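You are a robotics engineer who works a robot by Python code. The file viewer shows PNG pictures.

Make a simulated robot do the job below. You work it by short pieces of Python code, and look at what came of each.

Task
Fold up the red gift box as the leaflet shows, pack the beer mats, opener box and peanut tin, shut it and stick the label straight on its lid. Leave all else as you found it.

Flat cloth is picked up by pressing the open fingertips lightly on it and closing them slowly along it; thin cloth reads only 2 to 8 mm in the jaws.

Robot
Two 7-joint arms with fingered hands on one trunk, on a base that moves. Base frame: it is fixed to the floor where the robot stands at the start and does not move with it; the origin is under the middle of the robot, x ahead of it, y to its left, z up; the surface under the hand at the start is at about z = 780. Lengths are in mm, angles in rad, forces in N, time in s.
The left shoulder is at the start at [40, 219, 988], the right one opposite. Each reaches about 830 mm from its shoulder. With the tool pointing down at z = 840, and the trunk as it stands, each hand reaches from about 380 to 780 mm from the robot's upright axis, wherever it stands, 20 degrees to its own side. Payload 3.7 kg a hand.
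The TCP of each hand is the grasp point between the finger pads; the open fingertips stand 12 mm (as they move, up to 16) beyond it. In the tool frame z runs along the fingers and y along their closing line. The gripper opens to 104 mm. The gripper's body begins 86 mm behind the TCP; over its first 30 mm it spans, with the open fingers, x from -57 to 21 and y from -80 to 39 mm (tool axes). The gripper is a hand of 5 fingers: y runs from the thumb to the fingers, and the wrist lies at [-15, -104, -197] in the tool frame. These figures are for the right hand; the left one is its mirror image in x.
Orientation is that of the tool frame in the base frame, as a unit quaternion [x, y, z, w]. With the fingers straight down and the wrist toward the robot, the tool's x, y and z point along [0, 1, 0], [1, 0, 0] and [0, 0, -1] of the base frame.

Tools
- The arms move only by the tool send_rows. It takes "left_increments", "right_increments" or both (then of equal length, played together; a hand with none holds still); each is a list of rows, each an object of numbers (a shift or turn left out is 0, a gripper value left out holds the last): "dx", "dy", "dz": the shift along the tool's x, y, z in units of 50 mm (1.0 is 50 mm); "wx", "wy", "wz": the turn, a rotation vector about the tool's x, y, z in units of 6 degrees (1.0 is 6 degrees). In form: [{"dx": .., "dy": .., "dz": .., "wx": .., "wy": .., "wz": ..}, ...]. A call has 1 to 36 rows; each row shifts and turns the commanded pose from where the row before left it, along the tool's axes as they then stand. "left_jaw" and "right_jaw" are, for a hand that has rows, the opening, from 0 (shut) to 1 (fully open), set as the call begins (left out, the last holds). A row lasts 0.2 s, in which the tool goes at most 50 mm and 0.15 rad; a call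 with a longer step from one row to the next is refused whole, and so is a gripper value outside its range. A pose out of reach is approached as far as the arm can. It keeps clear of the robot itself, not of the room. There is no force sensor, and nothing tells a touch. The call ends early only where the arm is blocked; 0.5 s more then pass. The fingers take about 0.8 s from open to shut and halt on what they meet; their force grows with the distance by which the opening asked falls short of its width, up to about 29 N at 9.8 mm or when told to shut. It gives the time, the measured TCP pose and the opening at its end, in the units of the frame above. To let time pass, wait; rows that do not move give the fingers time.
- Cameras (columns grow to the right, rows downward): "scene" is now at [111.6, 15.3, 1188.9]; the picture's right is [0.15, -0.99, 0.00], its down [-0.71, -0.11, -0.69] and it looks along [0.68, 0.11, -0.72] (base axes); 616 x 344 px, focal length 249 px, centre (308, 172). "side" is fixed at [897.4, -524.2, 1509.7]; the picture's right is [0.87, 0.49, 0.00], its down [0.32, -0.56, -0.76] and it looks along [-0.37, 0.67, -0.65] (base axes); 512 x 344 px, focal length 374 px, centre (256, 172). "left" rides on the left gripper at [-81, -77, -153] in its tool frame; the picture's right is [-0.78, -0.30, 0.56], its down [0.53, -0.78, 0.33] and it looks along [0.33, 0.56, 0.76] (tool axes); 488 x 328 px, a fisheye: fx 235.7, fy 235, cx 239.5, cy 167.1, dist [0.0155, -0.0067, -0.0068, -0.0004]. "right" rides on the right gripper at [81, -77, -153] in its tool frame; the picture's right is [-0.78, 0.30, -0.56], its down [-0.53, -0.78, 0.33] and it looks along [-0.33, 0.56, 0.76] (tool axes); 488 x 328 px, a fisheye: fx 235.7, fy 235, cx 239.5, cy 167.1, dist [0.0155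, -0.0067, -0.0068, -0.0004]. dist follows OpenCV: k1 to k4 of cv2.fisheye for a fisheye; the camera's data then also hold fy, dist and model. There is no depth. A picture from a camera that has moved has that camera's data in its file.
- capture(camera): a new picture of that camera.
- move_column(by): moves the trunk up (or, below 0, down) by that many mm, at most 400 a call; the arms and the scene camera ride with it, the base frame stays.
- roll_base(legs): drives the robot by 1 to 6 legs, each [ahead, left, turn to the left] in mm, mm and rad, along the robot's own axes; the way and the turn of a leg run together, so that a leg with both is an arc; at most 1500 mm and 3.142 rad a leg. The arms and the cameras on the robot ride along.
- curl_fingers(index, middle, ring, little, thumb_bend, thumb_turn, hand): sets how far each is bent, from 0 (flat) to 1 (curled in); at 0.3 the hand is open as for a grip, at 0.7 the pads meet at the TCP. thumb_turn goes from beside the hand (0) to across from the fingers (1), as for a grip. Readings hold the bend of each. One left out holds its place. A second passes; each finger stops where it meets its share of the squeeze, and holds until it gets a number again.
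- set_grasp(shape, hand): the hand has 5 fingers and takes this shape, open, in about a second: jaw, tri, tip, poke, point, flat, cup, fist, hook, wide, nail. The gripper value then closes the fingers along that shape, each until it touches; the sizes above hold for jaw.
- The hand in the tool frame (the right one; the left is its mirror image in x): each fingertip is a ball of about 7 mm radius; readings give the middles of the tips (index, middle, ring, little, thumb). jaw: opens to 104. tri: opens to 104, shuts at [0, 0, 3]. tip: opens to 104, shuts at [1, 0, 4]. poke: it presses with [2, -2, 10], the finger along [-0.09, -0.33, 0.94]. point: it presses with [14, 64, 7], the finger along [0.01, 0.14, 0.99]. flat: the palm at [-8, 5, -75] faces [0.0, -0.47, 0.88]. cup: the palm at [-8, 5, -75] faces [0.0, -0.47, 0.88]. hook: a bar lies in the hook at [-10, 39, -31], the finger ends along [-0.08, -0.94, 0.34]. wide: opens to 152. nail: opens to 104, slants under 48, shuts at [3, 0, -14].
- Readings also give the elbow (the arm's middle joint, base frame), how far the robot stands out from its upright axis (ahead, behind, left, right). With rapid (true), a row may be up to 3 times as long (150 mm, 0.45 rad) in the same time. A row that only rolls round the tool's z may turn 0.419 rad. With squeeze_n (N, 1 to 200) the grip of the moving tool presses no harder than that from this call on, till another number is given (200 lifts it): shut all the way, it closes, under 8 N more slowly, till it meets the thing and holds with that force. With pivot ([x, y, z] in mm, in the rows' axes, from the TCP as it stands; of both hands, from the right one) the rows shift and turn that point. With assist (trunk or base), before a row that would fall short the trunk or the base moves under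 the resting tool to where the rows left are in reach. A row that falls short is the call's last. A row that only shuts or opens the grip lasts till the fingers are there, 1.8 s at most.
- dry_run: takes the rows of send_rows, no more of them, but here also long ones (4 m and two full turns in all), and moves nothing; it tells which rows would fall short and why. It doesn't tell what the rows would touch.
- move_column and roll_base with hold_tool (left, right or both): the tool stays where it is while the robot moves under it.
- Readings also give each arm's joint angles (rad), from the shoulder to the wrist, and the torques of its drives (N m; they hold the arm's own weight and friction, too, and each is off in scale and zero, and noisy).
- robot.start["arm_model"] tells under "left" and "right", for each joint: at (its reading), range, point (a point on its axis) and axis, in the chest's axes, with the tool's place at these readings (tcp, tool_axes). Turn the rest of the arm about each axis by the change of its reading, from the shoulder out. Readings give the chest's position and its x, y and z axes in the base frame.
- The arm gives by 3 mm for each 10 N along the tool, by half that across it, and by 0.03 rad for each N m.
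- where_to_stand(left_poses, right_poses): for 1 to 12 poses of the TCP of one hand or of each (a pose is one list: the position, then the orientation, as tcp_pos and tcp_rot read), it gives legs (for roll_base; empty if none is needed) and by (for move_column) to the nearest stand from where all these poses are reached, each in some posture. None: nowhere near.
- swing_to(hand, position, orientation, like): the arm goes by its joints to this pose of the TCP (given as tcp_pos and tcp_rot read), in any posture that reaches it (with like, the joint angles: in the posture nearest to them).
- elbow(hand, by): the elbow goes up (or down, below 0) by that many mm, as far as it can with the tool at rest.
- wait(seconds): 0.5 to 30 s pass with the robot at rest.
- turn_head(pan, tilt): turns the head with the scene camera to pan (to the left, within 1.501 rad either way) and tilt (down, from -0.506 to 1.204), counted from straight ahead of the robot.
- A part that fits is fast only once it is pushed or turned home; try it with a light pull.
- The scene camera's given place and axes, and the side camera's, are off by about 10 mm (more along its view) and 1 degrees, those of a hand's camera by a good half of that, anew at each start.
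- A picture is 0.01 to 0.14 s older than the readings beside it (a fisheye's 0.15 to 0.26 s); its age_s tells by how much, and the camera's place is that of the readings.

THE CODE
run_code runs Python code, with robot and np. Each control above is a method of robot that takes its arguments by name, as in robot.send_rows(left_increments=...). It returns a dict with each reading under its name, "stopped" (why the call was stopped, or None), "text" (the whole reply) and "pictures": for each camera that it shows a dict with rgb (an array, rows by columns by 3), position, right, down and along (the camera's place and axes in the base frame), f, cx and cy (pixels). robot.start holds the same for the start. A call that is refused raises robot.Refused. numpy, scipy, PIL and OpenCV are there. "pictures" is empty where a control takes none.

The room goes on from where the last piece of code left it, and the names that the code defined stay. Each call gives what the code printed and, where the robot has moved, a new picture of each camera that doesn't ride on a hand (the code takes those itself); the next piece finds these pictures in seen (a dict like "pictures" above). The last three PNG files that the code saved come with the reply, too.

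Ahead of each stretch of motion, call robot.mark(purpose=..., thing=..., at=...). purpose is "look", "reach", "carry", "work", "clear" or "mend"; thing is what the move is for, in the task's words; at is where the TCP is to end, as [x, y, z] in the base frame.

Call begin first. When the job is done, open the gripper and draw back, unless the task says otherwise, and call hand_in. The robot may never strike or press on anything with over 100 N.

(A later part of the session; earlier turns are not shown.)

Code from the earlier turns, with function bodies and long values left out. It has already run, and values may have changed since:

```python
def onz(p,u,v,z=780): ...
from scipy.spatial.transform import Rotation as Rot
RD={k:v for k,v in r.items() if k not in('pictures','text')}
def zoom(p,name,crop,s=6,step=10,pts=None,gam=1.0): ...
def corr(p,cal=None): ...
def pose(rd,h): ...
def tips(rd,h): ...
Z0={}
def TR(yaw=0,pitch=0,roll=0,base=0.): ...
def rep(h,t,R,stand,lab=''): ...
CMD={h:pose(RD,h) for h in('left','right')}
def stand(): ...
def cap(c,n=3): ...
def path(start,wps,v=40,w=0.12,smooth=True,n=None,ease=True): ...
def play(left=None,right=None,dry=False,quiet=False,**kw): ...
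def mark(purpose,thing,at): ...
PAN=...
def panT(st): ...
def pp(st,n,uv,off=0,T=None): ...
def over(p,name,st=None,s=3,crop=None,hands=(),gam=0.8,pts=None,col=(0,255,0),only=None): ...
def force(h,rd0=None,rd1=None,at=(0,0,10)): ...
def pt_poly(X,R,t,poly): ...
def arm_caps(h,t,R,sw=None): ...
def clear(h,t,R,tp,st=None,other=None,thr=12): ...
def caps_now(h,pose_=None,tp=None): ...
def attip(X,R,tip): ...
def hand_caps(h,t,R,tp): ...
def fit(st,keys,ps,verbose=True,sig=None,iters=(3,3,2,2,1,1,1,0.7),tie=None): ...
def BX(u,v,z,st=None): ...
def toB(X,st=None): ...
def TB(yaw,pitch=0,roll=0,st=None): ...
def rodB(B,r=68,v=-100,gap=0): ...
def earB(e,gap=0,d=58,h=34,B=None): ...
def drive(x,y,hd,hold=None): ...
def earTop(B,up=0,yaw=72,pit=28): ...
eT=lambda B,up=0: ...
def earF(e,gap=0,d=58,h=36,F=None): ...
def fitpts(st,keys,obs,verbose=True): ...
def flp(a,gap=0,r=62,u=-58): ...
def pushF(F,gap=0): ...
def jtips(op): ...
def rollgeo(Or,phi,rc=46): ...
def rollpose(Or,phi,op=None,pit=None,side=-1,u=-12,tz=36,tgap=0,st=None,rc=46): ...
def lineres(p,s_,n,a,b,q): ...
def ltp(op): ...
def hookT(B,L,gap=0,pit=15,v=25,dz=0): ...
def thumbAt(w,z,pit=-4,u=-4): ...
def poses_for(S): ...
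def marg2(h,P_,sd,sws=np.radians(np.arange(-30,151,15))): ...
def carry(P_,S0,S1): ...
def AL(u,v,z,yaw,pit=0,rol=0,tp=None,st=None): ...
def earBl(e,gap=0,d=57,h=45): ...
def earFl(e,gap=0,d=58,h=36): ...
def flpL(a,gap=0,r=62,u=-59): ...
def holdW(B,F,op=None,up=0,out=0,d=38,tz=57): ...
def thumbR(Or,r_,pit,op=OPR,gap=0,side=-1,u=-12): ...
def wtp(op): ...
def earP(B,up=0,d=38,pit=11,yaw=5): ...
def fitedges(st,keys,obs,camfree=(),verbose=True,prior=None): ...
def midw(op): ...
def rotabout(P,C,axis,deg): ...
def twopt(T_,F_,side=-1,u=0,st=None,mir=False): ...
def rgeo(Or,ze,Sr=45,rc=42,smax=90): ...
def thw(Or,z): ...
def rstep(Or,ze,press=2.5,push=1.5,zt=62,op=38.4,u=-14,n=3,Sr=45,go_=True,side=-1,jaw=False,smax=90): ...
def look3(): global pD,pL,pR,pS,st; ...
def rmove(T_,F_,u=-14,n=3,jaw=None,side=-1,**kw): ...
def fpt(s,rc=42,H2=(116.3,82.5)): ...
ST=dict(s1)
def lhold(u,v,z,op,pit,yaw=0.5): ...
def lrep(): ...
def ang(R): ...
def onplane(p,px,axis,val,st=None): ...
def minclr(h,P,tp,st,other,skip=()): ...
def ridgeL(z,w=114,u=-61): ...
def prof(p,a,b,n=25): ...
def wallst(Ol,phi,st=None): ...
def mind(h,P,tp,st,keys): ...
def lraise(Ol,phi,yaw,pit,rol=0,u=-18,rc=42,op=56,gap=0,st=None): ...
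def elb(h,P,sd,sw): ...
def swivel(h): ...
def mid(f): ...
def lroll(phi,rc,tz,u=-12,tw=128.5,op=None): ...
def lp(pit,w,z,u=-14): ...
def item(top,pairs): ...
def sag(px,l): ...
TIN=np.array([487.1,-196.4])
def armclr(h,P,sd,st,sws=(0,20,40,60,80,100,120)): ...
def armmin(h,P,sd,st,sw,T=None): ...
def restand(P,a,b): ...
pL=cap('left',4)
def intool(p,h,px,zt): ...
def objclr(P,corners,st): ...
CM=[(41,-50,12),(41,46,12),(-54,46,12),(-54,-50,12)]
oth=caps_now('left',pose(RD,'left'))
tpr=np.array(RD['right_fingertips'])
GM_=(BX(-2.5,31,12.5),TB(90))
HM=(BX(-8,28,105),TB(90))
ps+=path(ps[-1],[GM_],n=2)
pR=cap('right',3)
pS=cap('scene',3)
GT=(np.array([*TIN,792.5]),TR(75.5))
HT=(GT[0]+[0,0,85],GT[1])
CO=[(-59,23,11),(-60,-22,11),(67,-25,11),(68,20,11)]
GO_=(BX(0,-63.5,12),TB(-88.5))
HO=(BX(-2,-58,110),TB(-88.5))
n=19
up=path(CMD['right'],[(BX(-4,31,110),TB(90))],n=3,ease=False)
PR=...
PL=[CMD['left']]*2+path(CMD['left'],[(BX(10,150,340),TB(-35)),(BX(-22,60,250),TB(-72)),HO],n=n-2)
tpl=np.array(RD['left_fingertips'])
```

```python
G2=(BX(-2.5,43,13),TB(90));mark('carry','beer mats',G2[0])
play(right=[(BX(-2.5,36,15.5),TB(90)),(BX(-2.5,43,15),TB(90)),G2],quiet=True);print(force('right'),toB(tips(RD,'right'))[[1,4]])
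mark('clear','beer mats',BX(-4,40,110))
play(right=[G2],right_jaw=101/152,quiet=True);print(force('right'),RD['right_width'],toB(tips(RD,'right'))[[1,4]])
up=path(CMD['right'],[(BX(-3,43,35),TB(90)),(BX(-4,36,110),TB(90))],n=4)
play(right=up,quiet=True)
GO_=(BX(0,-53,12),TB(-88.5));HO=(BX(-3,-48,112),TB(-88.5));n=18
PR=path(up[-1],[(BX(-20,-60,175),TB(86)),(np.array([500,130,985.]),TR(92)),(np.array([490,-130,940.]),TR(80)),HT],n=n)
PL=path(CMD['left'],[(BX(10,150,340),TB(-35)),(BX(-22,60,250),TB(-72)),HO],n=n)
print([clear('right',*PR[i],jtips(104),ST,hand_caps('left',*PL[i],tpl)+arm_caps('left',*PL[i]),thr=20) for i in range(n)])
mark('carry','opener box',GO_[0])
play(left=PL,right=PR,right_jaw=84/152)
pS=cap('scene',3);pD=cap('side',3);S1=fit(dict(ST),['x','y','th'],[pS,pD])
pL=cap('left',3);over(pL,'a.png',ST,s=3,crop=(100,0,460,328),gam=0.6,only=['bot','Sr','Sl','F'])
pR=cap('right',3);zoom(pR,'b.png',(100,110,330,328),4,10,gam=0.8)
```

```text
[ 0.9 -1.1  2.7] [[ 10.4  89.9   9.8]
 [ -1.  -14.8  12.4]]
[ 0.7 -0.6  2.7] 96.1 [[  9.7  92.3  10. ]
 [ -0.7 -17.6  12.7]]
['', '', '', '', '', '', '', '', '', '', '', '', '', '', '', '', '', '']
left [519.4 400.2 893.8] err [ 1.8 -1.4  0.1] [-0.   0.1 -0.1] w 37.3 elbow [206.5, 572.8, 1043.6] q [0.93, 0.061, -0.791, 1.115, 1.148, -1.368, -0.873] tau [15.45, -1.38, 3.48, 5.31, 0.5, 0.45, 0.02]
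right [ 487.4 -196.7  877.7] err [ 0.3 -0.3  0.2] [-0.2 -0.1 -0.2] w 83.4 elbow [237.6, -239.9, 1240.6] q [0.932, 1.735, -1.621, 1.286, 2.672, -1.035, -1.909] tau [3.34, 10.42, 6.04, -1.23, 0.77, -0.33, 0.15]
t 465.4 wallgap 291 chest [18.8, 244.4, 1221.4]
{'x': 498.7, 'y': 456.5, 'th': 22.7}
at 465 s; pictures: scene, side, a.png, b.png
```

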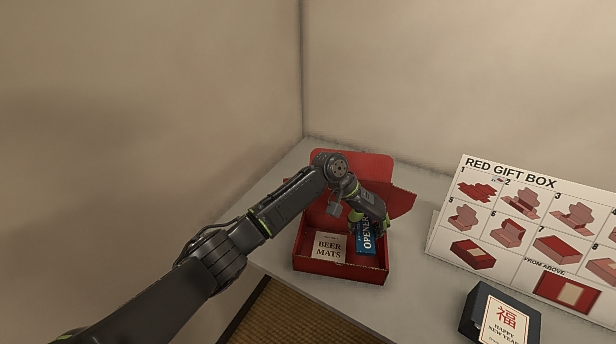

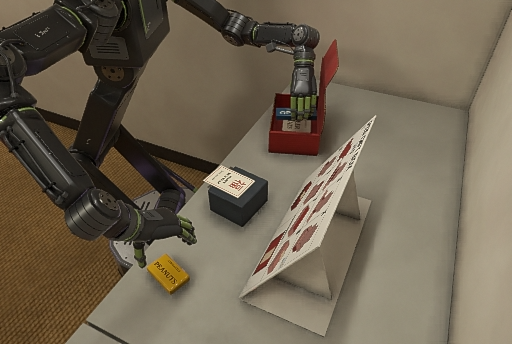

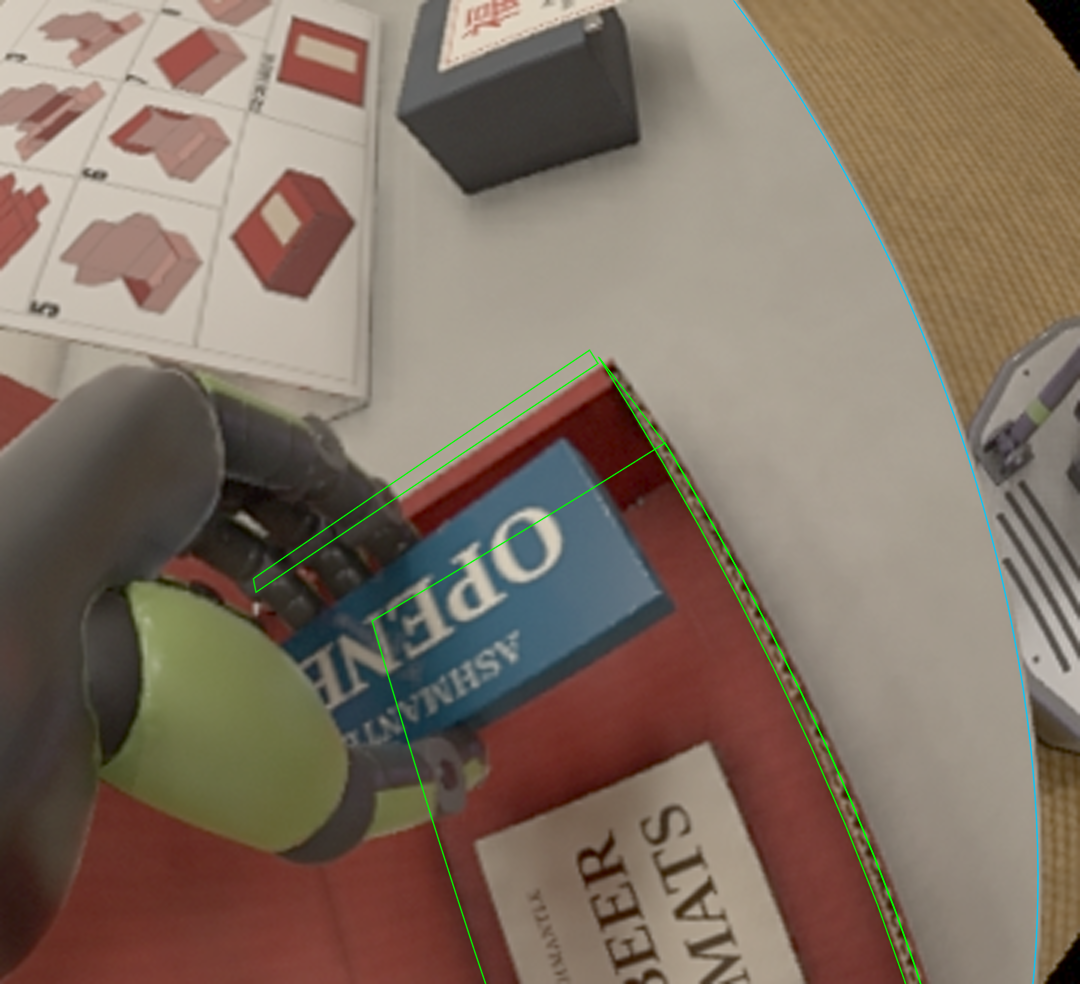

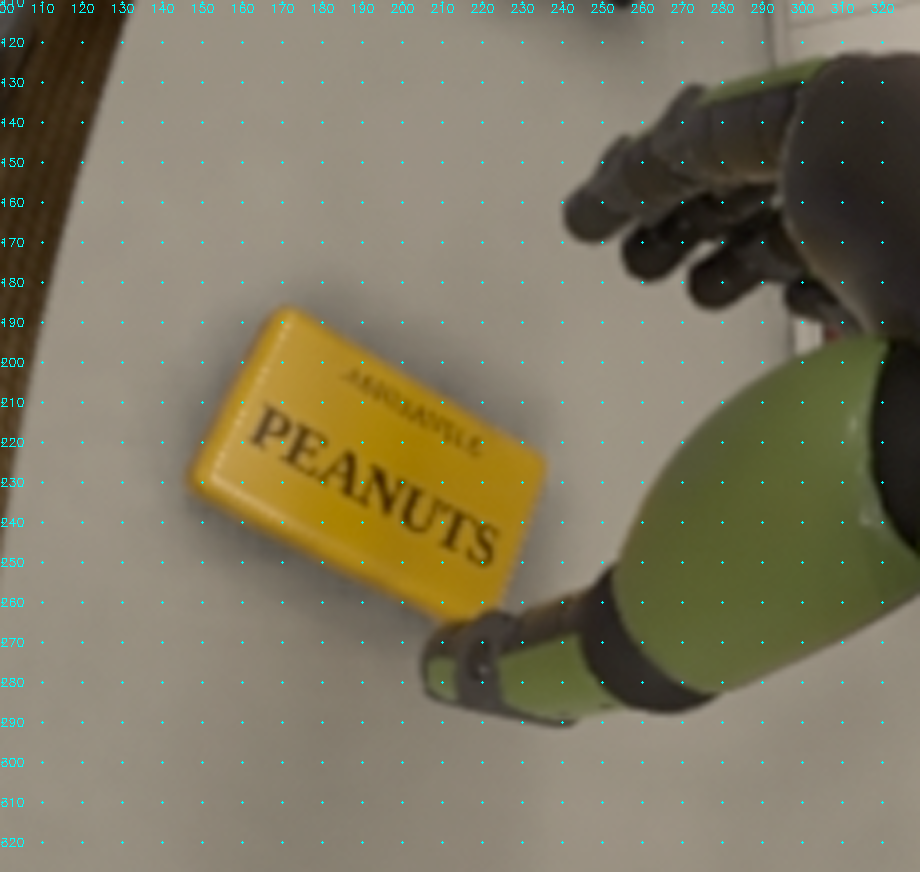

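```python
ST.update(x=S1['x'],y=S1['y'],th=S1['th']);ub=BX(1,0,0)-BX(0,0,0);vb=BX(0,1,0)-BX(0,0,0)
zoom(pL,'a.png',(200,100,400,328),4,10,gam=0.55)
print('mats',onplane(pL,(336,247.3),2,14),onplane(pL,(258.3,280.7),2,14))
print('ridge outer front',onplane(pL,(303.3,120),2,78.5),'ridge inner',onplane(pL,(250,168),2,79),onplane(pL,(295,130.5),2,79),'floor line',onplane(pL,(322,161.5),2,1.5),'F top',onplane(pL,(365,233),2,76.5))
for pit in (10,13,16):
    P=attip(BX(0,-33.5,9.5),TB(-88.5,pit),tpl[4]);print(pit,toB(P[0]),clear('left',*P,ltp(48),ST,thr=8),objclr(P,CO,ST),toB(P[0]+np.array(CO)@P[1].T).tolist())
cR=corr(pR);Q=np.array([onz(cR,*p,793) for p in ((170.3,184),(145.5,230.5),(237.3,224))]);print(Q.round(1),np.linalg.norm(Q[1]-Q[0]),np.linalg.norm(Q[2]-Q[0]),(Q[1]+Q[2])/2,np.degrees(np.arctan2(*(Q[2]-Q[0])[1::-1])))
```

```text
mats [-42.7 -17.7  14. ] [ 52. -18.  14.]
ridge outer front [ -78.6 -121.7   78.5] ridge inner [ -13.5 -109.4   79. ] [ -67.1 -116.7   79. ] floor line [ -69.4 -113.1    1.5] F top [-76.9 -11.2  76.5]
10 [  1.5 -62.6  17.9] p1/Ir:0 ft/bot:1 p0/Ir:1 p2/Ir:2 f1/Ir:3 ft/table:3 p1/eBr:3 obj/B:5 [[-56.9, -88.6, 11.1], [-59.0, -44.3, 3.5], [67.8, -38.0, 2.8], [70.0, -82.3, 10.4]]
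13 [  1.5 -62.1  19.4] ft/bot:1 ft/table:3 p1/Ir:3 p0/Ir:4 p2/Ir:5 f1/Ir:5 p1/eBr:6 obj/B:5 [[-56.9, -88.5, 13.9], [-59.0, -44.6, 4.0], [67.8, -38.4, 3.1], [70.0, -82.2, 13.0]]
16 [  1.5 -61.5  20.9] ft/bot:1 ft/table:2 p1/Ir:6 p0/Ir:7 obj/B:5 [[-56.9, -88.2, 16.7], [-59.0, -44.9, 4.5], [67.8, -38.7, 3.5], [70.0, -82.0, 15.7]]
[[ 448.8 -156.6  793. ]
 [ 433.5 -211.7  793. ]
 [ 537.9 -180.7  793. ]] 57.11833579459777 92.25141588310758 [ 485.67163825 -196.17863391  793.        ] -15.105960360816578
at 465 s; pictures: a.png
```

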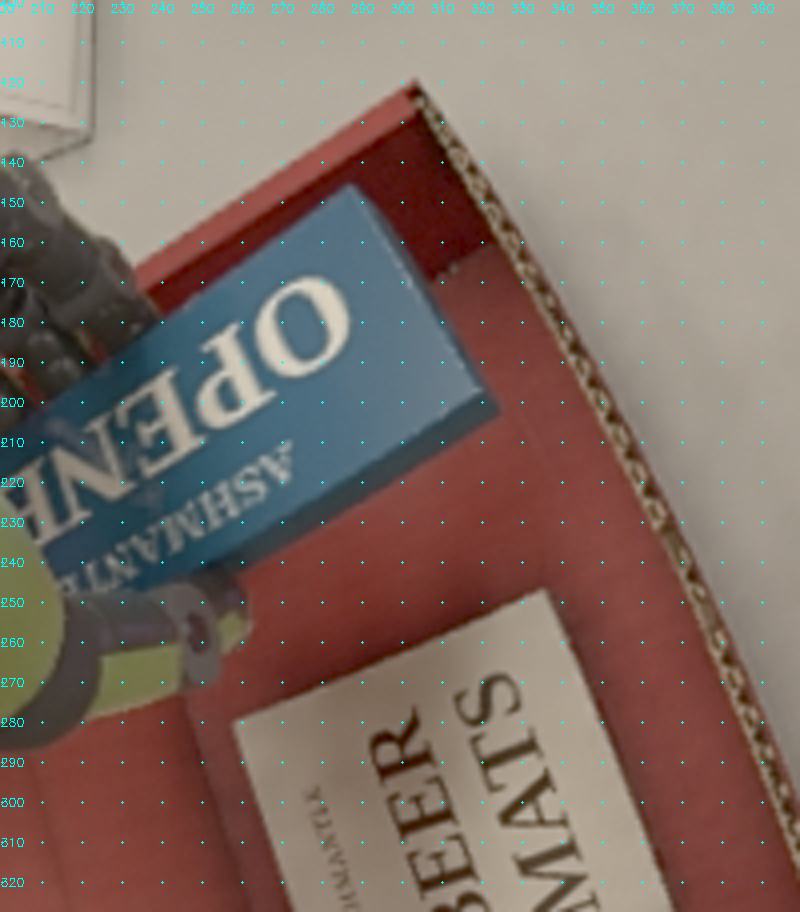

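```python
Ro=TB(-91,8);GO_=attip(BX(-2.5,-30,8.8),Ro,tpl[4]);print(toB(GO_[0]),clear('left',*GO_,ltp(48),ST,thr=8),toB(GO_[0]+np.array(CO)@Ro.T).tolist())
GT=(np.array([486.2,-196.3,793.])-3*np.array([np.cos(np.radians(-15)),np.sin(np.radians(-15)),0]),TR(75.2))
PL=path(CMD['left'],[(GO_[0]+[0,0,65]+3*vb-ub,Ro),(GO_[0]+[0,0,10],Ro)],n=5);PL+=path(PL[-1],[GO_],n=2)
PR=path(CMD['right'],[(GT[0]+[0,0,25],GT[1]),GT],n=7)
mark('carry','opener box',GO_[0])
play(left=PL,right=PR);print(force('left'),force('right'),toB(tips(RD,'left'))[[1,4]],tips(RD,'right').round(1))
pL=cap('left',3);over(pL,'a.png',None,s=3,crop=(100,0,460,328),gam=0.55)
pR=cap('right',3);zoom(pR,'b.png',(100,110,330,328),4,10,gam=0.8)
```

```text
[ -2.3 -59.4  16.2] ft/bot:0 p1/Ir:1 ft/table:2 p2/Ir:3 p0/Ir:4 f1/Ir:4 p1/eBr:4 [[-61.7, -82.6, 8.5], [-62.0, -38.0, 2.5], [65.1, -37.3, 1.8], [65.3, -81.9, 7.9]]
left [518.9 400.5 799.7] err [-0.5 -0.4  1.7] [0.1 0.2 0.2] w 37.2 elbow [192.3, 546.7, 1020.5] q [0.819, 0.012, -0.735, 0.826, 1.26, -1.18, -1.258] tau [14.14, -1.64, 2.13, 5.08, 0.58, 0.26, -0.03]
right [ 483.6 -195.1  792.8] err [ 0.3  0.4 -0.2] [-0.1 -0.1  0.1] w 83.4 elbow [199.5, -187.2, 1038.8] q [2.85, 2.248, -2.553, 1.103, 1.545, -1.52, -1.702] tau [2.06, -15.91, 5.87, 4.04, 0.98, -0.27, 0.15]
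t 470.0 wallgap 316 chest [17.1, 246.4, 1224.9]
[-0.3 -0.1  1. ] [ 0.9  1.2 -2.6] [[  8.4 -85.   17.1]
 [ -3.  -30.4  11.1]] [[ 490.2 -146.4  788.5]
 [ 506.1 -150.6  789.1]
 [ 523.  -155.6  792.6]
 [ 537.5 -156.9  808.2]
 [ 470.9 -243.2  790.1]]
at 470 s; pictures: scene, side, a.png, b.png
```

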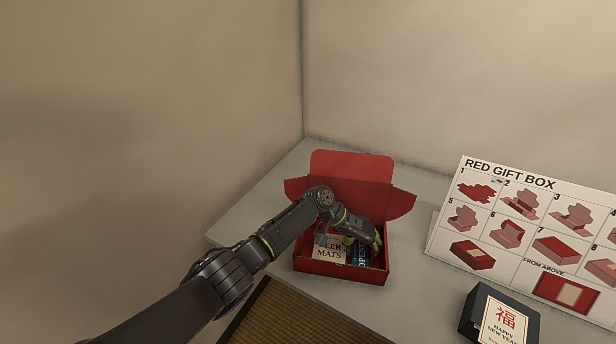

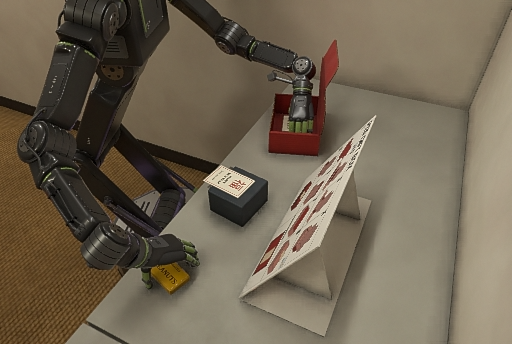

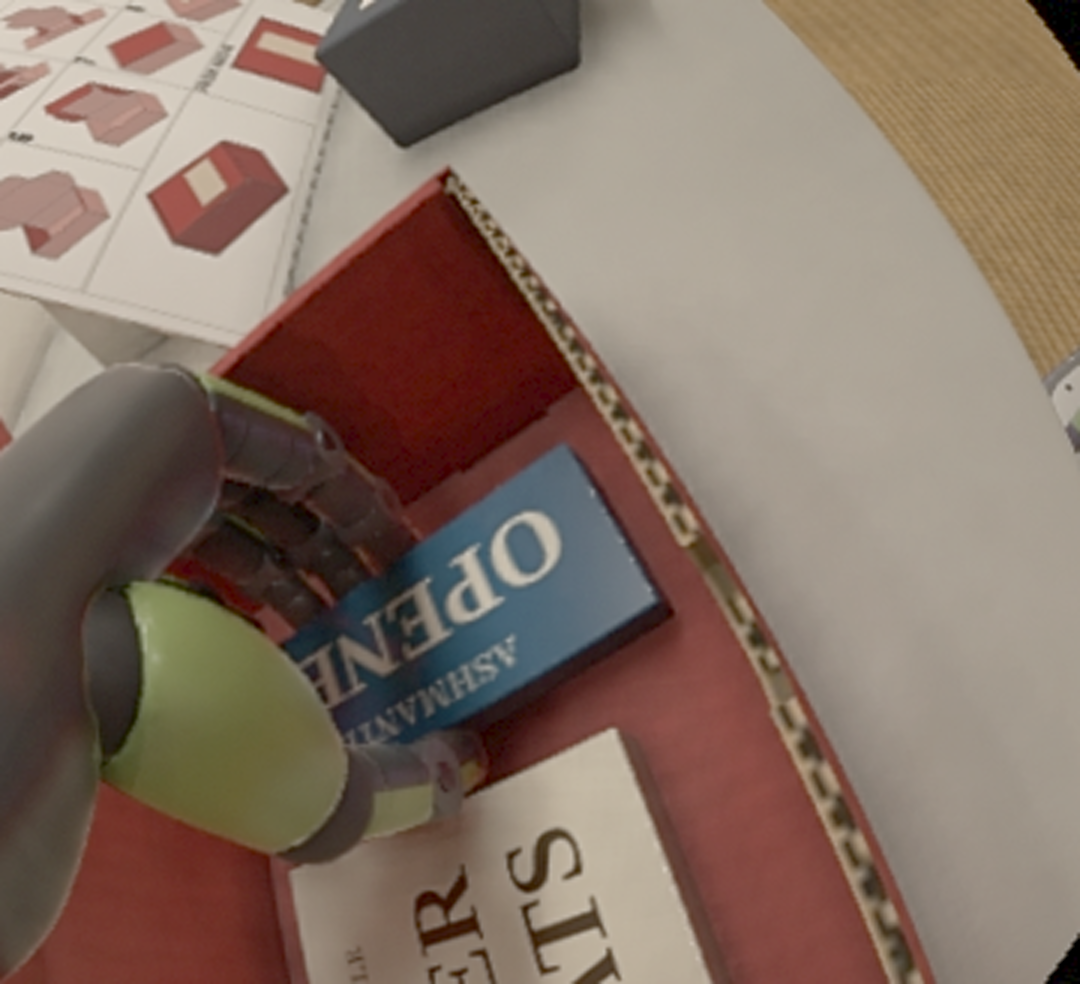

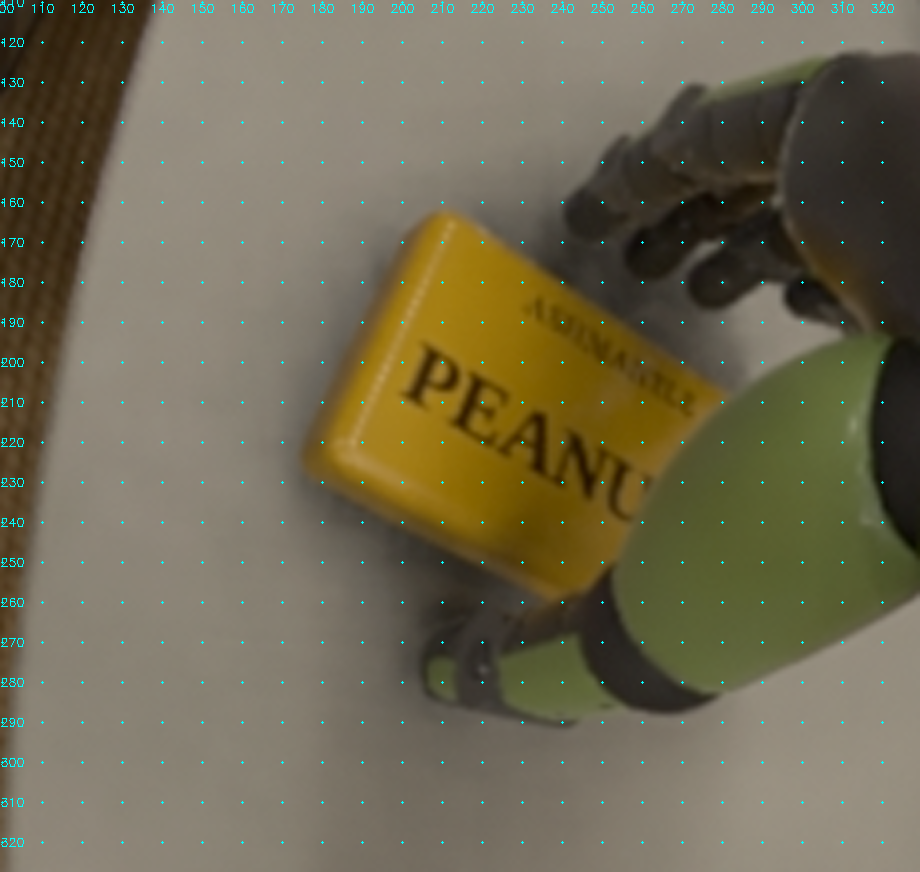

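```python
mark('clear','opener box',BX(-10,-40,120))
P=(GO_[0]+[0,0,-1]-0.5*vb,Ro)
play(left=[P],left_jaw=51/104,quiet=True);print(RD['left_width'],force('left'),toB(tips(RD,'left'))[[1,4]])
mark('reach','peanut tin',GT[0])
play(right=[GT],right_jaw=30/152,squeeze_n=15,quiet=True);print(RD['right_width'],force('right'),tips(RD,'right').round(1))
pL=cap('left',2);over(pL,'a.png',None,s=3,crop=(100,0,460,328),gam=0.55)
# way back of the right hand
HT2=(BX(0,22,125),TB(90))
upR=path(GT,[(GT[0]+[0,0,45],GT[1])],n=3)
PR=upR+path(upR[-1],[(np.array([488,-130,930.]),TR(78)),(np.array([490,130,985.]),TR(88)),(BX(-22,-70,180),TB(82)),HT2],v=42)
print(len(PR));play(right=PR,dry=True)
```

```text
41.8 [-0.6  1.2  3.6] [[  9.6 -86.7  17.1]
 [ -2.5 -30.   10.8]]
49.3 [ 0.6  0.6 -1.4] [[ 485.6 -163.   788.7]
 [ 502.2 -166.5  789. ]
 [ 517.9 -172.3  792.7]
 [ 532.6 -178.9  804.3]
 [ 474.5 -227.8  790. ]]
22
right hand would fall short: row 20, 21, 22 (row 20: the arm would meet the other arm; short by 22.0 mm and 0.035 rad; the last pose is in reach with the trunk moved by -150.0 mm; with assist the robot looks for a place from which the rows are in reach)
right fingertips at the last pose, as now bent (base frame): [[472.0, 506.0, 902.0], [488.0, 512.0, 902.0], [504.0, 518.0, 906.0], [519.0, 521.0, 918.0], [502.0, 447.0, 903.0]]
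at 472 s; pictures: scene, side, a.png
```

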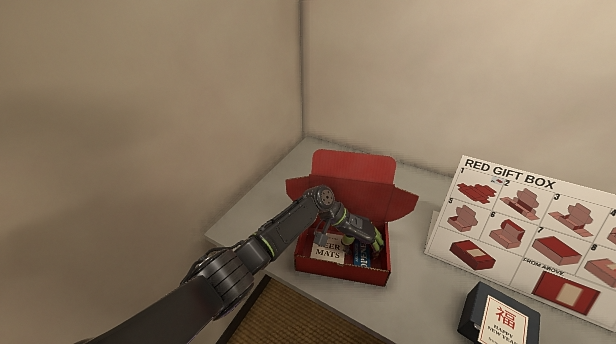

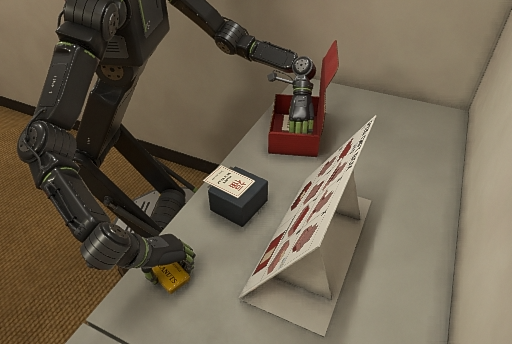

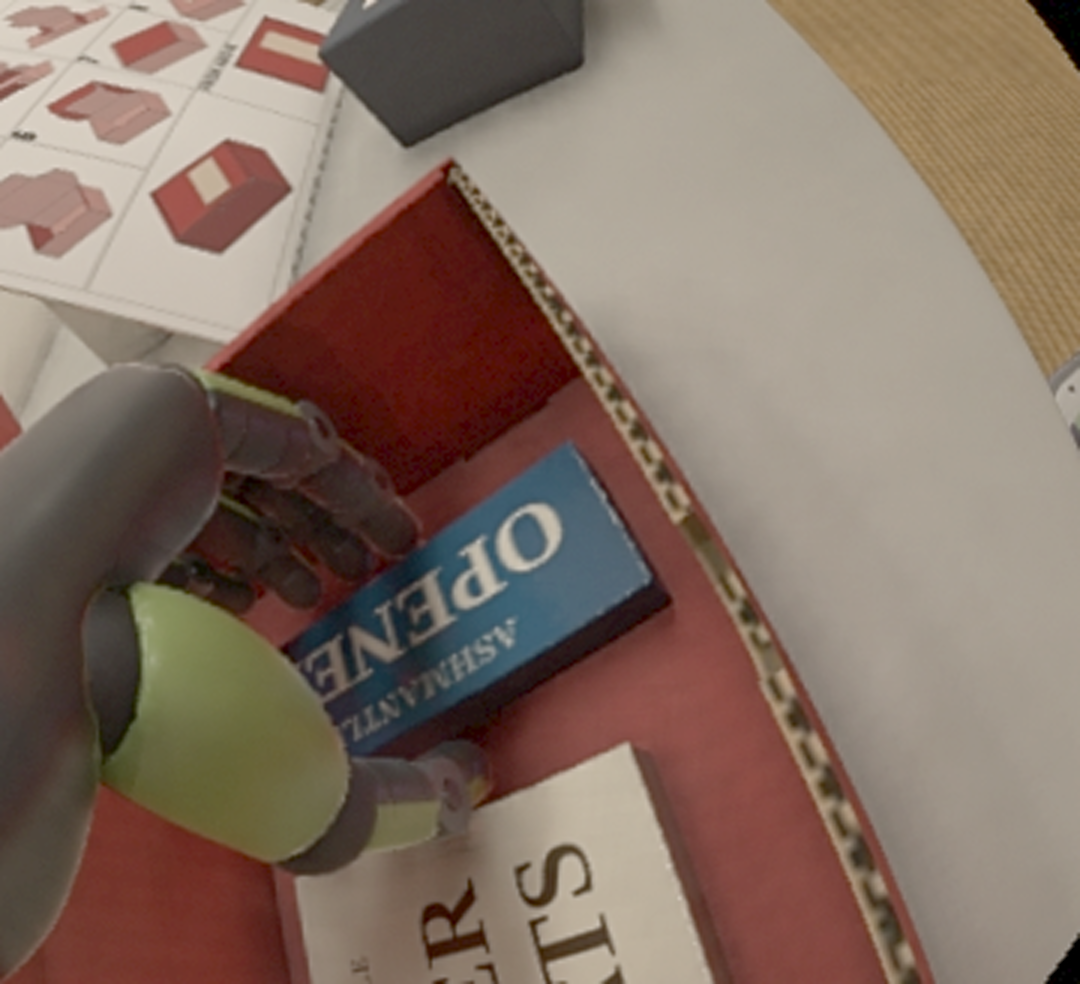

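```python
def Ebox(st=None):
    st=st or ST;O=BX(0,0,0,st);return np.array([BX(1,0,0,st)-O,BX(0,1,0,st)-O,BX(0,0,1,st)-O]).T
def flapP(h,de,al,psi,gam,r=100,s=50,alh=None,op=3,st=None,off=(0,0,0)):
    """pinch on a dust flap; al = lid closed by, alh = hand turned by"""
    st=st or ST;sg=1 if h=='left' else -1;alh=al if alh is None else alh;d=np.radians(de);a=np.radians(al)
    fwd=s*np.sin(d);X=np.array([76.5-r*np.sin(a)-fwd*np.cos(a),sg*(110+s*np.cos(d)),76.5+r*np.cos(a)-fwd*np.sin(a)])+np.array(off)*[1,sg,1]
    R0=TR(sg*psi,0,-sg*(90-gam));R=Ebox(st)@Rot.from_euler('y',-np.radians(alh)).as_matrix()@R0
    return attip(BX(*X,st),R,np.array([0,0,3.5]))
def lidst(de,al,T,st=None): return dict(st or ST,Dl=de,Dr=de,L=al,T=T)
def both(de,al,psi,gam,T=65,op=3,**k):
    Pl=flapP('left',de,al,psi,gam,**k);Pr=flapP('right',de,al,psi,gam,**k);st=lidst(de,al,T)
    print((de,al,psi,gam),toB(Pl[0]).round(),'wr',toB(Pl[0]+Pl[1]@Z0['left']['wt']).round(),clear('left',*Pl,ltp(op),st,hand_caps('right',*Pr,jtips(op)),thr=14));return Pl,Pr
print(toB(pp(lidst(90,0,65),'Dl',(272,179),0),ST),toB(pp(lidst(90,0,65),'T',(373,87),0),ST))
for gam in (20,35,50):
    print('gam',gam)
    both(0,0,35,gam,op=40);both(30,0,42,gam);both(65,0,50,gam);Pl,Pr=both(96,0,56,gam);rep('left',*Pl,stand())
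    for alh in (0,20,40): Pl,Pr=both(92,46,56,gam,alh=alh)
```

```text
[  7.5 110.  195.5] [ 13.1  87.  256.1]
gam 20
(0, 0, 35, 20) [ 75. 163. 178.] wr [-120.  259.  231.] f2/Dl:9 f1/Dl:12 f0/Dl:14
(30, 0, 42, 20) [ 49. 156. 178.] wr [-156.  228.  231.] f2/Dl:-2 f1/Dl:-1 ft/Dl:0 f0/Dl:1 f3/Dl:7
(65, 0, 50, 20) [ 29. 133. 178.] wr [-184.  176.  231.] f0/Dl:-1 ft/Dl:-0 f1/Dl:1 f2/Dl:4 f3/Dl:12
(96, 0, 56, 20) [ 24. 107. 178.] wr [-192.  127.  231.] ft/Dl:-5 f0/Dl:-3 f1/Dl:0 f2/Dl:7
           l wristloc [ 334.  137. -213.] d=373  sw -22..135 best 15 m=0.55 q=[ 0.1  0.2 -0.4  2.  -0.5 -0.9  2.1] wallgap 136..482
(92, 46, 56, 20) [-33. 110. 111.] wr [-249.  130.  164.] ft/Dl:-4 f0/Dl:-3 f2/Ol:0 f2/Sl:0 f1/Dl:1 f2/Il:4 f2/eFl:5
(92, 46, 56, 20) [-33. 110. 110.] wr [-255.  130.   86.] ft/Dl:-4 f0/Dl:-3 f2/Ol:0 f2/Sl:0 f1/Dl:1 f2/Il:4 f2/eFl:5
(92, 46, 56, 20) [-33. 110. 109.] wr [-233.  130.   11.] pt/F:-4 ft/Dl:-4 f0/Dl:-3 pt/Sl:-2 pt/Il:-2 pt/Ol:-0 pt/eFl:-0
gam 35
(0, 0, 35, 35) [ 75. 162. 178.] wr [-108.  242.  279.] f2/Dl:9 f1/Dl:10
(30, 0, 42, 35) [ 50. 155. 178.] wr [-142.  212.  279.] f2/Dl:-3 f1/Dl:-1 ft/Dl:0 f0/Dl:1 f3/Dl:12
(65, 0, 50, 35) [ 29. 133. 178.] wr [-169.  162.  279.] f0/Dl:-1 ft/Dl:-0 f1/Dl:1 f2/Dl:6
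(96, 0, 56, 35) [ 24. 106. 178.] wr [-175.  115.  279.] f0/Dl:-4 ft/Dl:-4 f1/Dl:2 f2/Dl:11
           l wristloc [ 351.  125. -165.] d=365  sw -22..135 best 15 m=0.52 q=[ 0.2  0.1 -0.4  2.  -0.4 -1.2  1.8] wallgap 135..482
(92, 46, 56, 35) [-32. 110. 112.] wr [-232.  118.  213.] f0/Dl:-4 ft/Dl:-3 pt/T:-1 f1/Dl:2 f2/Ol:5 f2/Sl:5 f2/Il:9
(92, 46, 56, 35) [-33. 110. 111.] wr [-255.  118.  138.] f0/Dl:-4 ft/Dl:-3 f1/Dl:2 f2/Ol:3 f2/Sl:3 f2/Il:7 f2/eFl:8
(92, 46, 56, 35) [-33. 110. 110.] wr [-251.  118.   59.] f0/Dl:-4 ft/Dl:-3 f1/Dl:2 f2/Ol:4 f2/Sl:4 pt/F:8 f2/Il:8
gam 50
(0, 0, 35, 50) [ 75. 162. 179.] wr [-90. 215. 321.] f1/Dl:9 f2/Dl:10 ft/Dl:14
(30, 0, 42, 50) [ 50. 155. 179.] wr [-120.  188.  321.] f1/Dl:-2 f2/Dl:-1 ft/Dl:0 f0/Dl:1
(65, 0, 50, 50) [ 30. 133. 179.] wr [-144.  142.  321.] f0/Dl:-1 ft/Dl:-0 f1/Dl:2 f2/Dl:7
(96, 0, 56, 50) [ 25. 106. 179.] wr [-148.   97.  321.] f0/Dl:-5 ft/Dl:-3 f1/Dl:3 pt/Dl:13 f2/Dl:14
           l wristloc [ 377.  107. -123.] d=377  sw -15..142 best 15 m=0.48 q=[ 0.4  0.1 -0.4  1.9 -0.3 -1.5  1.6] wallgap 144..452
(92, 46, 56, 50) [-32. 110. 113.] wr [-205.  100.  254.] pt/T:-14 f0/Dl:-4 ft/Dl:-2 f1/Dl:4 ft/T:8 f2/Ol:11 f2/Sl:11
(92, 46, 56, 50) [-33. 110. 112.] wr [-244.  100.  186.] f0/Dl:-4 ft/Dl:-2 pt/T:1 f1/Dl:3 f2/Ol:8 f2/Sl:8 f2/Il:12
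(92, 46, 56, 50) [-33. 110. 111.] wr [-257.  100.  108.] f0/Dl:-4 ft/Dl:-2 f1/Dl:3 f2/Ol:7 f2/Sl:7 f2/Il:11 f2/eFl:12
at 472 s; pictures: none, as the robot has not moved
```

```python
ST['T']=-22
def tuckP(T,pit,rho=54,v=10,al=0,st=None,out=0):
    a=np.radians(al);C=np.array([76.5-150*np.sin(a),76.5+150*np.cos(a)]);b=np.radians(al+T);X=C+(rho+out)*np.array([-np.sin(b),np.cos(b)])
    return attip(BX(X[0],v,X[1],st),TB(0,pit,0,st),np.array([0,0,3.5]))
WL=tuckP(-22,-8,out=48);print(toB(WL[0]))
P0=CMD['left'];n=22
upL=path(P0,[(P0[0]+[0,0,14]+2.5*vb,Ro),(P0[0]+[0,0,100]+10*vb,Ro)],n=4)
PL=upL+path(upL[-1],[(BX(-25,10,215),TB(-55,4)),(BX(-5,25,320),TB(-15,-4)),(BX(60,15,345),TB(0,-8)),WL],n=n-6)+[WL]*2
HT2=(BX(-4,26,122),TB(90))
upR=path(GT,[(GT[0]+[0,0,45],GT[1])],n=3)
PR=upR+path(upR[-1],[(np.array([488,-130,930.]),TR(78)),(np.array([490,130,975.]),TR(88)),(BX(-22,-70,160),TB(84)),HT2],n=n-3)
CT=[(43,-28,12),(43,26,12),(-49,26,12),(-49,-28,12)];tpr=np.array(RD['right_fingertips'])
for i in range(n):
    o=hand_caps('left',*PL[i],ltp(44))+arm_caps('left',*PL[i]);print(i,toB(PR[i][0]).round(),clear('right',*PR[i],tpr,ST,o,thr=20),objclr(PR[i],CT,ST),'|',toB(PL[i][0]).round(),clear('left',*PL[i],ltp(44),ST,thr=18))
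print(max(np.linalg.norm(PR[i+1][0]-PR[i][0]) for i in range(n-1)),max(np.linalg.norm(PL[i+1][0]-PL[i][0]) for i in range(n-1)),max(Rot.from_matrix(PL[i][1].T@PL[i+1][1]).magnitude() for i in range(n-1)))
play(left=PL,right=PR,dry=True)
```

```text
[115.2  10.  324.5]
0 [-265. -596.   20.] f0/table:12 ft/table:12 f1/table:12 f2/table:16 obj/Or:475 | [ -2. -57.  32.] p1/Ir:5 p2/Ir:6 p1/Sr:6 p2/Sr:6 p0/Ir:7 f1/Ir:7 p0/Sr:8
1 [-265. -596.   43.]  obj/Or:475 | [ -2. -53.  65.] fore/L:17 fore/T:17 wrist/L:17 wrist/T:17
2 [-265. -596.   54.]  obj/Or:475 | [ -2. -51.  98.] wrist/L:18 wrist/T:18
3 [-261. -588.   73.]  obj/Or:466 | [ -2. -50. 115.] 
4 [-252. -571.  109.]  obj/Or:448 | [ -6. -43. 125.] 
5 [-240. -547.  140.]  obj/Or:424 | [-13. -28. 144.] 
6 [-225. -513.  157.]  obj/Or:391 | [-19. -15. 163.] 
7 [-209. -476.  168.]  obj/Or:355 | [-24.  -4. 182.] 
8 [-193. -439.  177.]  obj/Or:319 | [-26.   5. 201.] 
9 [-177. -402.  184.]  obj/Or:284 | [-25.  11. 219.] 
10 [-161. -364.  189.]  obj/Or:248 | [-22.  15. 238.] 
11 [-145. -326.  192.]  obj/Or:213 | [-20.  17. 257.] 
12 [-129. -288.  192.]  obj/Or:179 | [-17.  19. 276.] 
13 [-111. -251.  191.]  obj/Dr:146 | [-14.  21. 293.] 
14 [ -93. -214.  187.]  obj/Dr:116 | [ -9.  23. 310.] 
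15 [ -74. -178.  182.]  obj/Dr:95 | [ -2.  25. 324.] 
16 [ -55. -142.  175.]  obj/Dr:77 | [ 24.  21. 338.] 
17 [ -38. -105.  168.]  obj/L:60 | [ 60.  15. 345.] 
18 [-21. -68. 160.]  obj/L:45 | [ 98.  11. 334.] 
19 [-11. -30. 147.]  obj/L:35 | [115.  10. 324.] 
20 [ -6.   7. 131.]  obj/L:31 | [115.  10. 324.] 
21 [ -4.  26. 122.]  obj/L:30 | [115.  10. 324.] 
41.27420331813994 39.51531388416417 0.11990795159104925
every row is in reach
left fingertips at the last pose, as now bent (base frame): [[632.0, 519.0, 1098.0], [627.0, 534.0, 1098.0], [620.0, 549.0, 1102.0], [617.0, 565.0, 1113.0], [568.0, 498.0, 1108.0]]
right fingertips at the last pose, as now bent (base frame): [[467.0, 508.0, 899.0], [483.0, 514.0, 899.0], [499.0, 520.0, 903.0], [514.0, 523.0, 915.0], [497.0, 449.0, 900.0]]
at 472 s; pictures: scene, side
```

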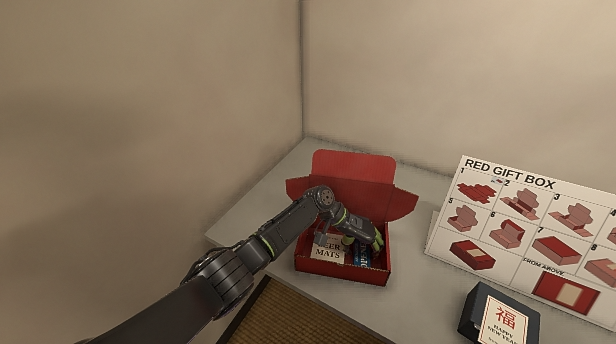

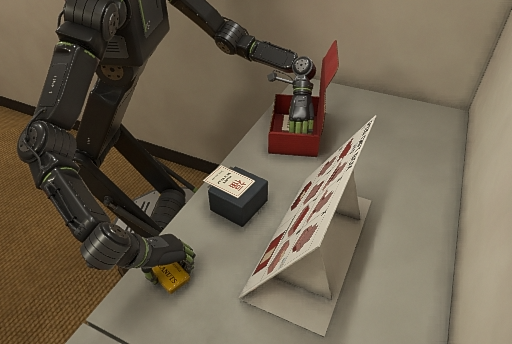

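```python
mark('carry','peanut tin',BX(1.5,31,26))
play(left=PL[:4],right=PR[:4],left_jaw=44/104,quiet=True);print(RD['left_width'],RD['right_width'],force('left'),force('right'),RD['right_joint angles'])
pL=cap('left',2);over(pL,'a.png',None,s=3,crop=(100,0,460,328),gam=0.55)
pR=cap('right',3);zoom(pR,'b.png',(150,130,310,290),6,10,gam=0.8)
```

```text
43.3 49.1 [ 0.1 -0.1 -0.4] [ 0.9  0.5 -2.2] [2.742, 2.206, -2.417, 1.295, 1.592, -1.593, -1.536]
at 474 s; pictures: scene, side, a.png, b.png
```

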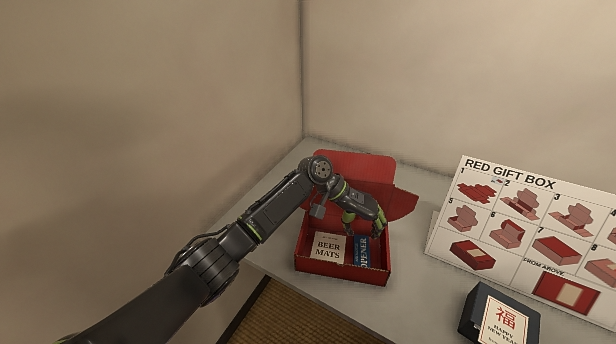

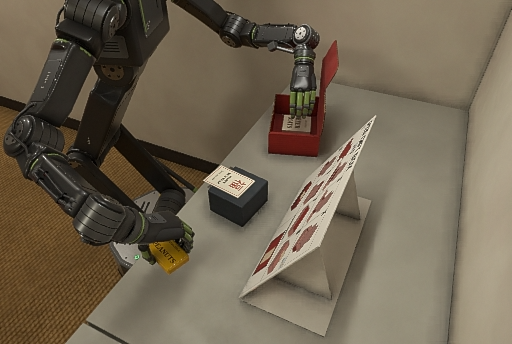

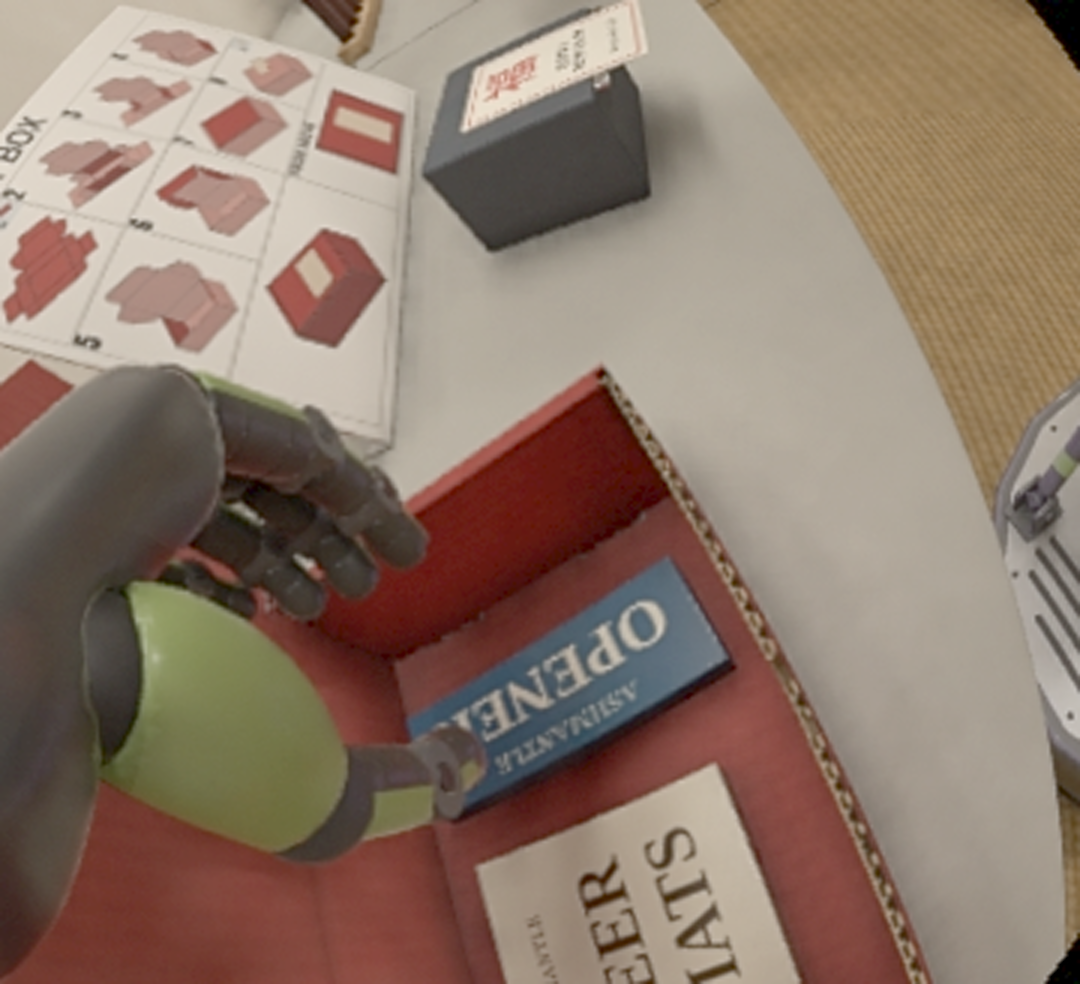

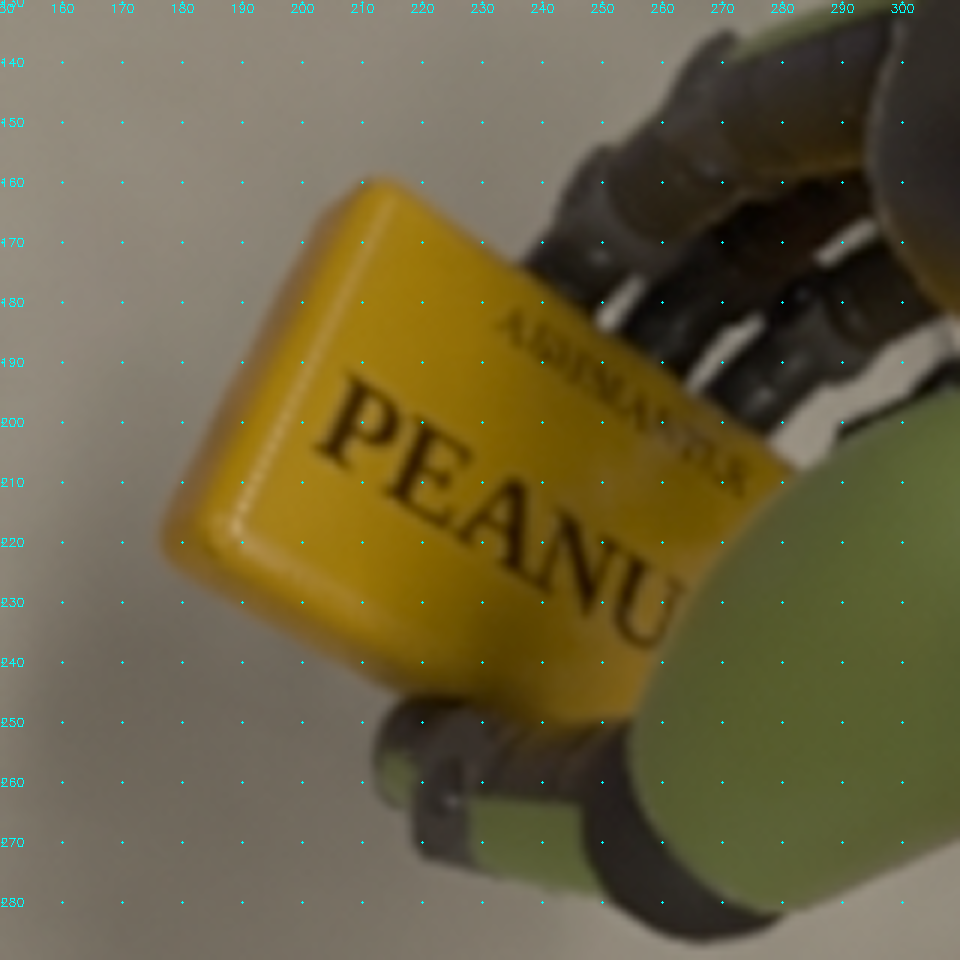

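```python
pS=cap('scene',3);pD=cap('side',3);S1=fit(dict(ST),['x','y','th','L','T'],[pS,pD])
print('mats',onplane(pL,(338.7,254),2,14,S1),onplane(pL,(258.7,288),2,14,S1),'opener',onplane(pL,(322.7,185.7),2,16,S1),onplane(pL,(343,219),2,16,S1))
play(left=PL[4:],right=PR[4:]);print(RD['right_width'],swivel('left'),swivel('right'))
pS=cap('scene',3);pD=cap('side',3);S1=fit(dict(ST),['x','y','th','L','T'],[pS,pD])
pR=cap('right',3);over(pR,'a.png',S1,s=3,crop=(80,40,400,328),gam=0.6,only=['bot','F','Sl'])
pL=cap('left',3);over(pL,'b.png',S1,s=3,crop=(100,60,488,328),gam=0.6,only=['L','T','Dr','Dl'])
```

```text
{'x': 501.2, 'y': 452.1, 'th': 22.0, 'L': 0.3, 'T': -22.8}
mats [-44.7 -10.2  14. ] [ 50.3 -11.6  14. ] opener [-60.6 -84.2  16. ] [-63.5 -39.5  16. ]
left [ 600.2  510.9 1106.2] err [ 0.2 -0.4  0. ] [ 0.  0. -0.] w 43.3 elbow [261.7, 584.5, 1213.6] q [1.513, 0.044, -1.025, 0.944, 0.822, -1.592, 0.726] tau [17.4, 0.53, 3.65, 2.57, -0.53, 0.41, -0.02]
right [487.2 480.2 904.7] err [2.7 0.8 1.3] [ 0.   0.  -0.2] w 48.3 elbow [446.6, 123.7, 1200.9] q [1.529, 0.251, -1.918, 1.178, 2.224, -0.763, -0.963] tau [17.44, -1.24, 7.49, -0.61, 0.73, 0.33, 0.1]
t 478.3 wallgap 282 chest [18.7, 248.9, 1220.3]
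48.3 63 108
{'x': 501.0, 'y': 451.6, 'th': 21.9, 'L': 0.2, 'T': -23.1}
at 478 s; pictures: scene, side, a.png, b.png
```

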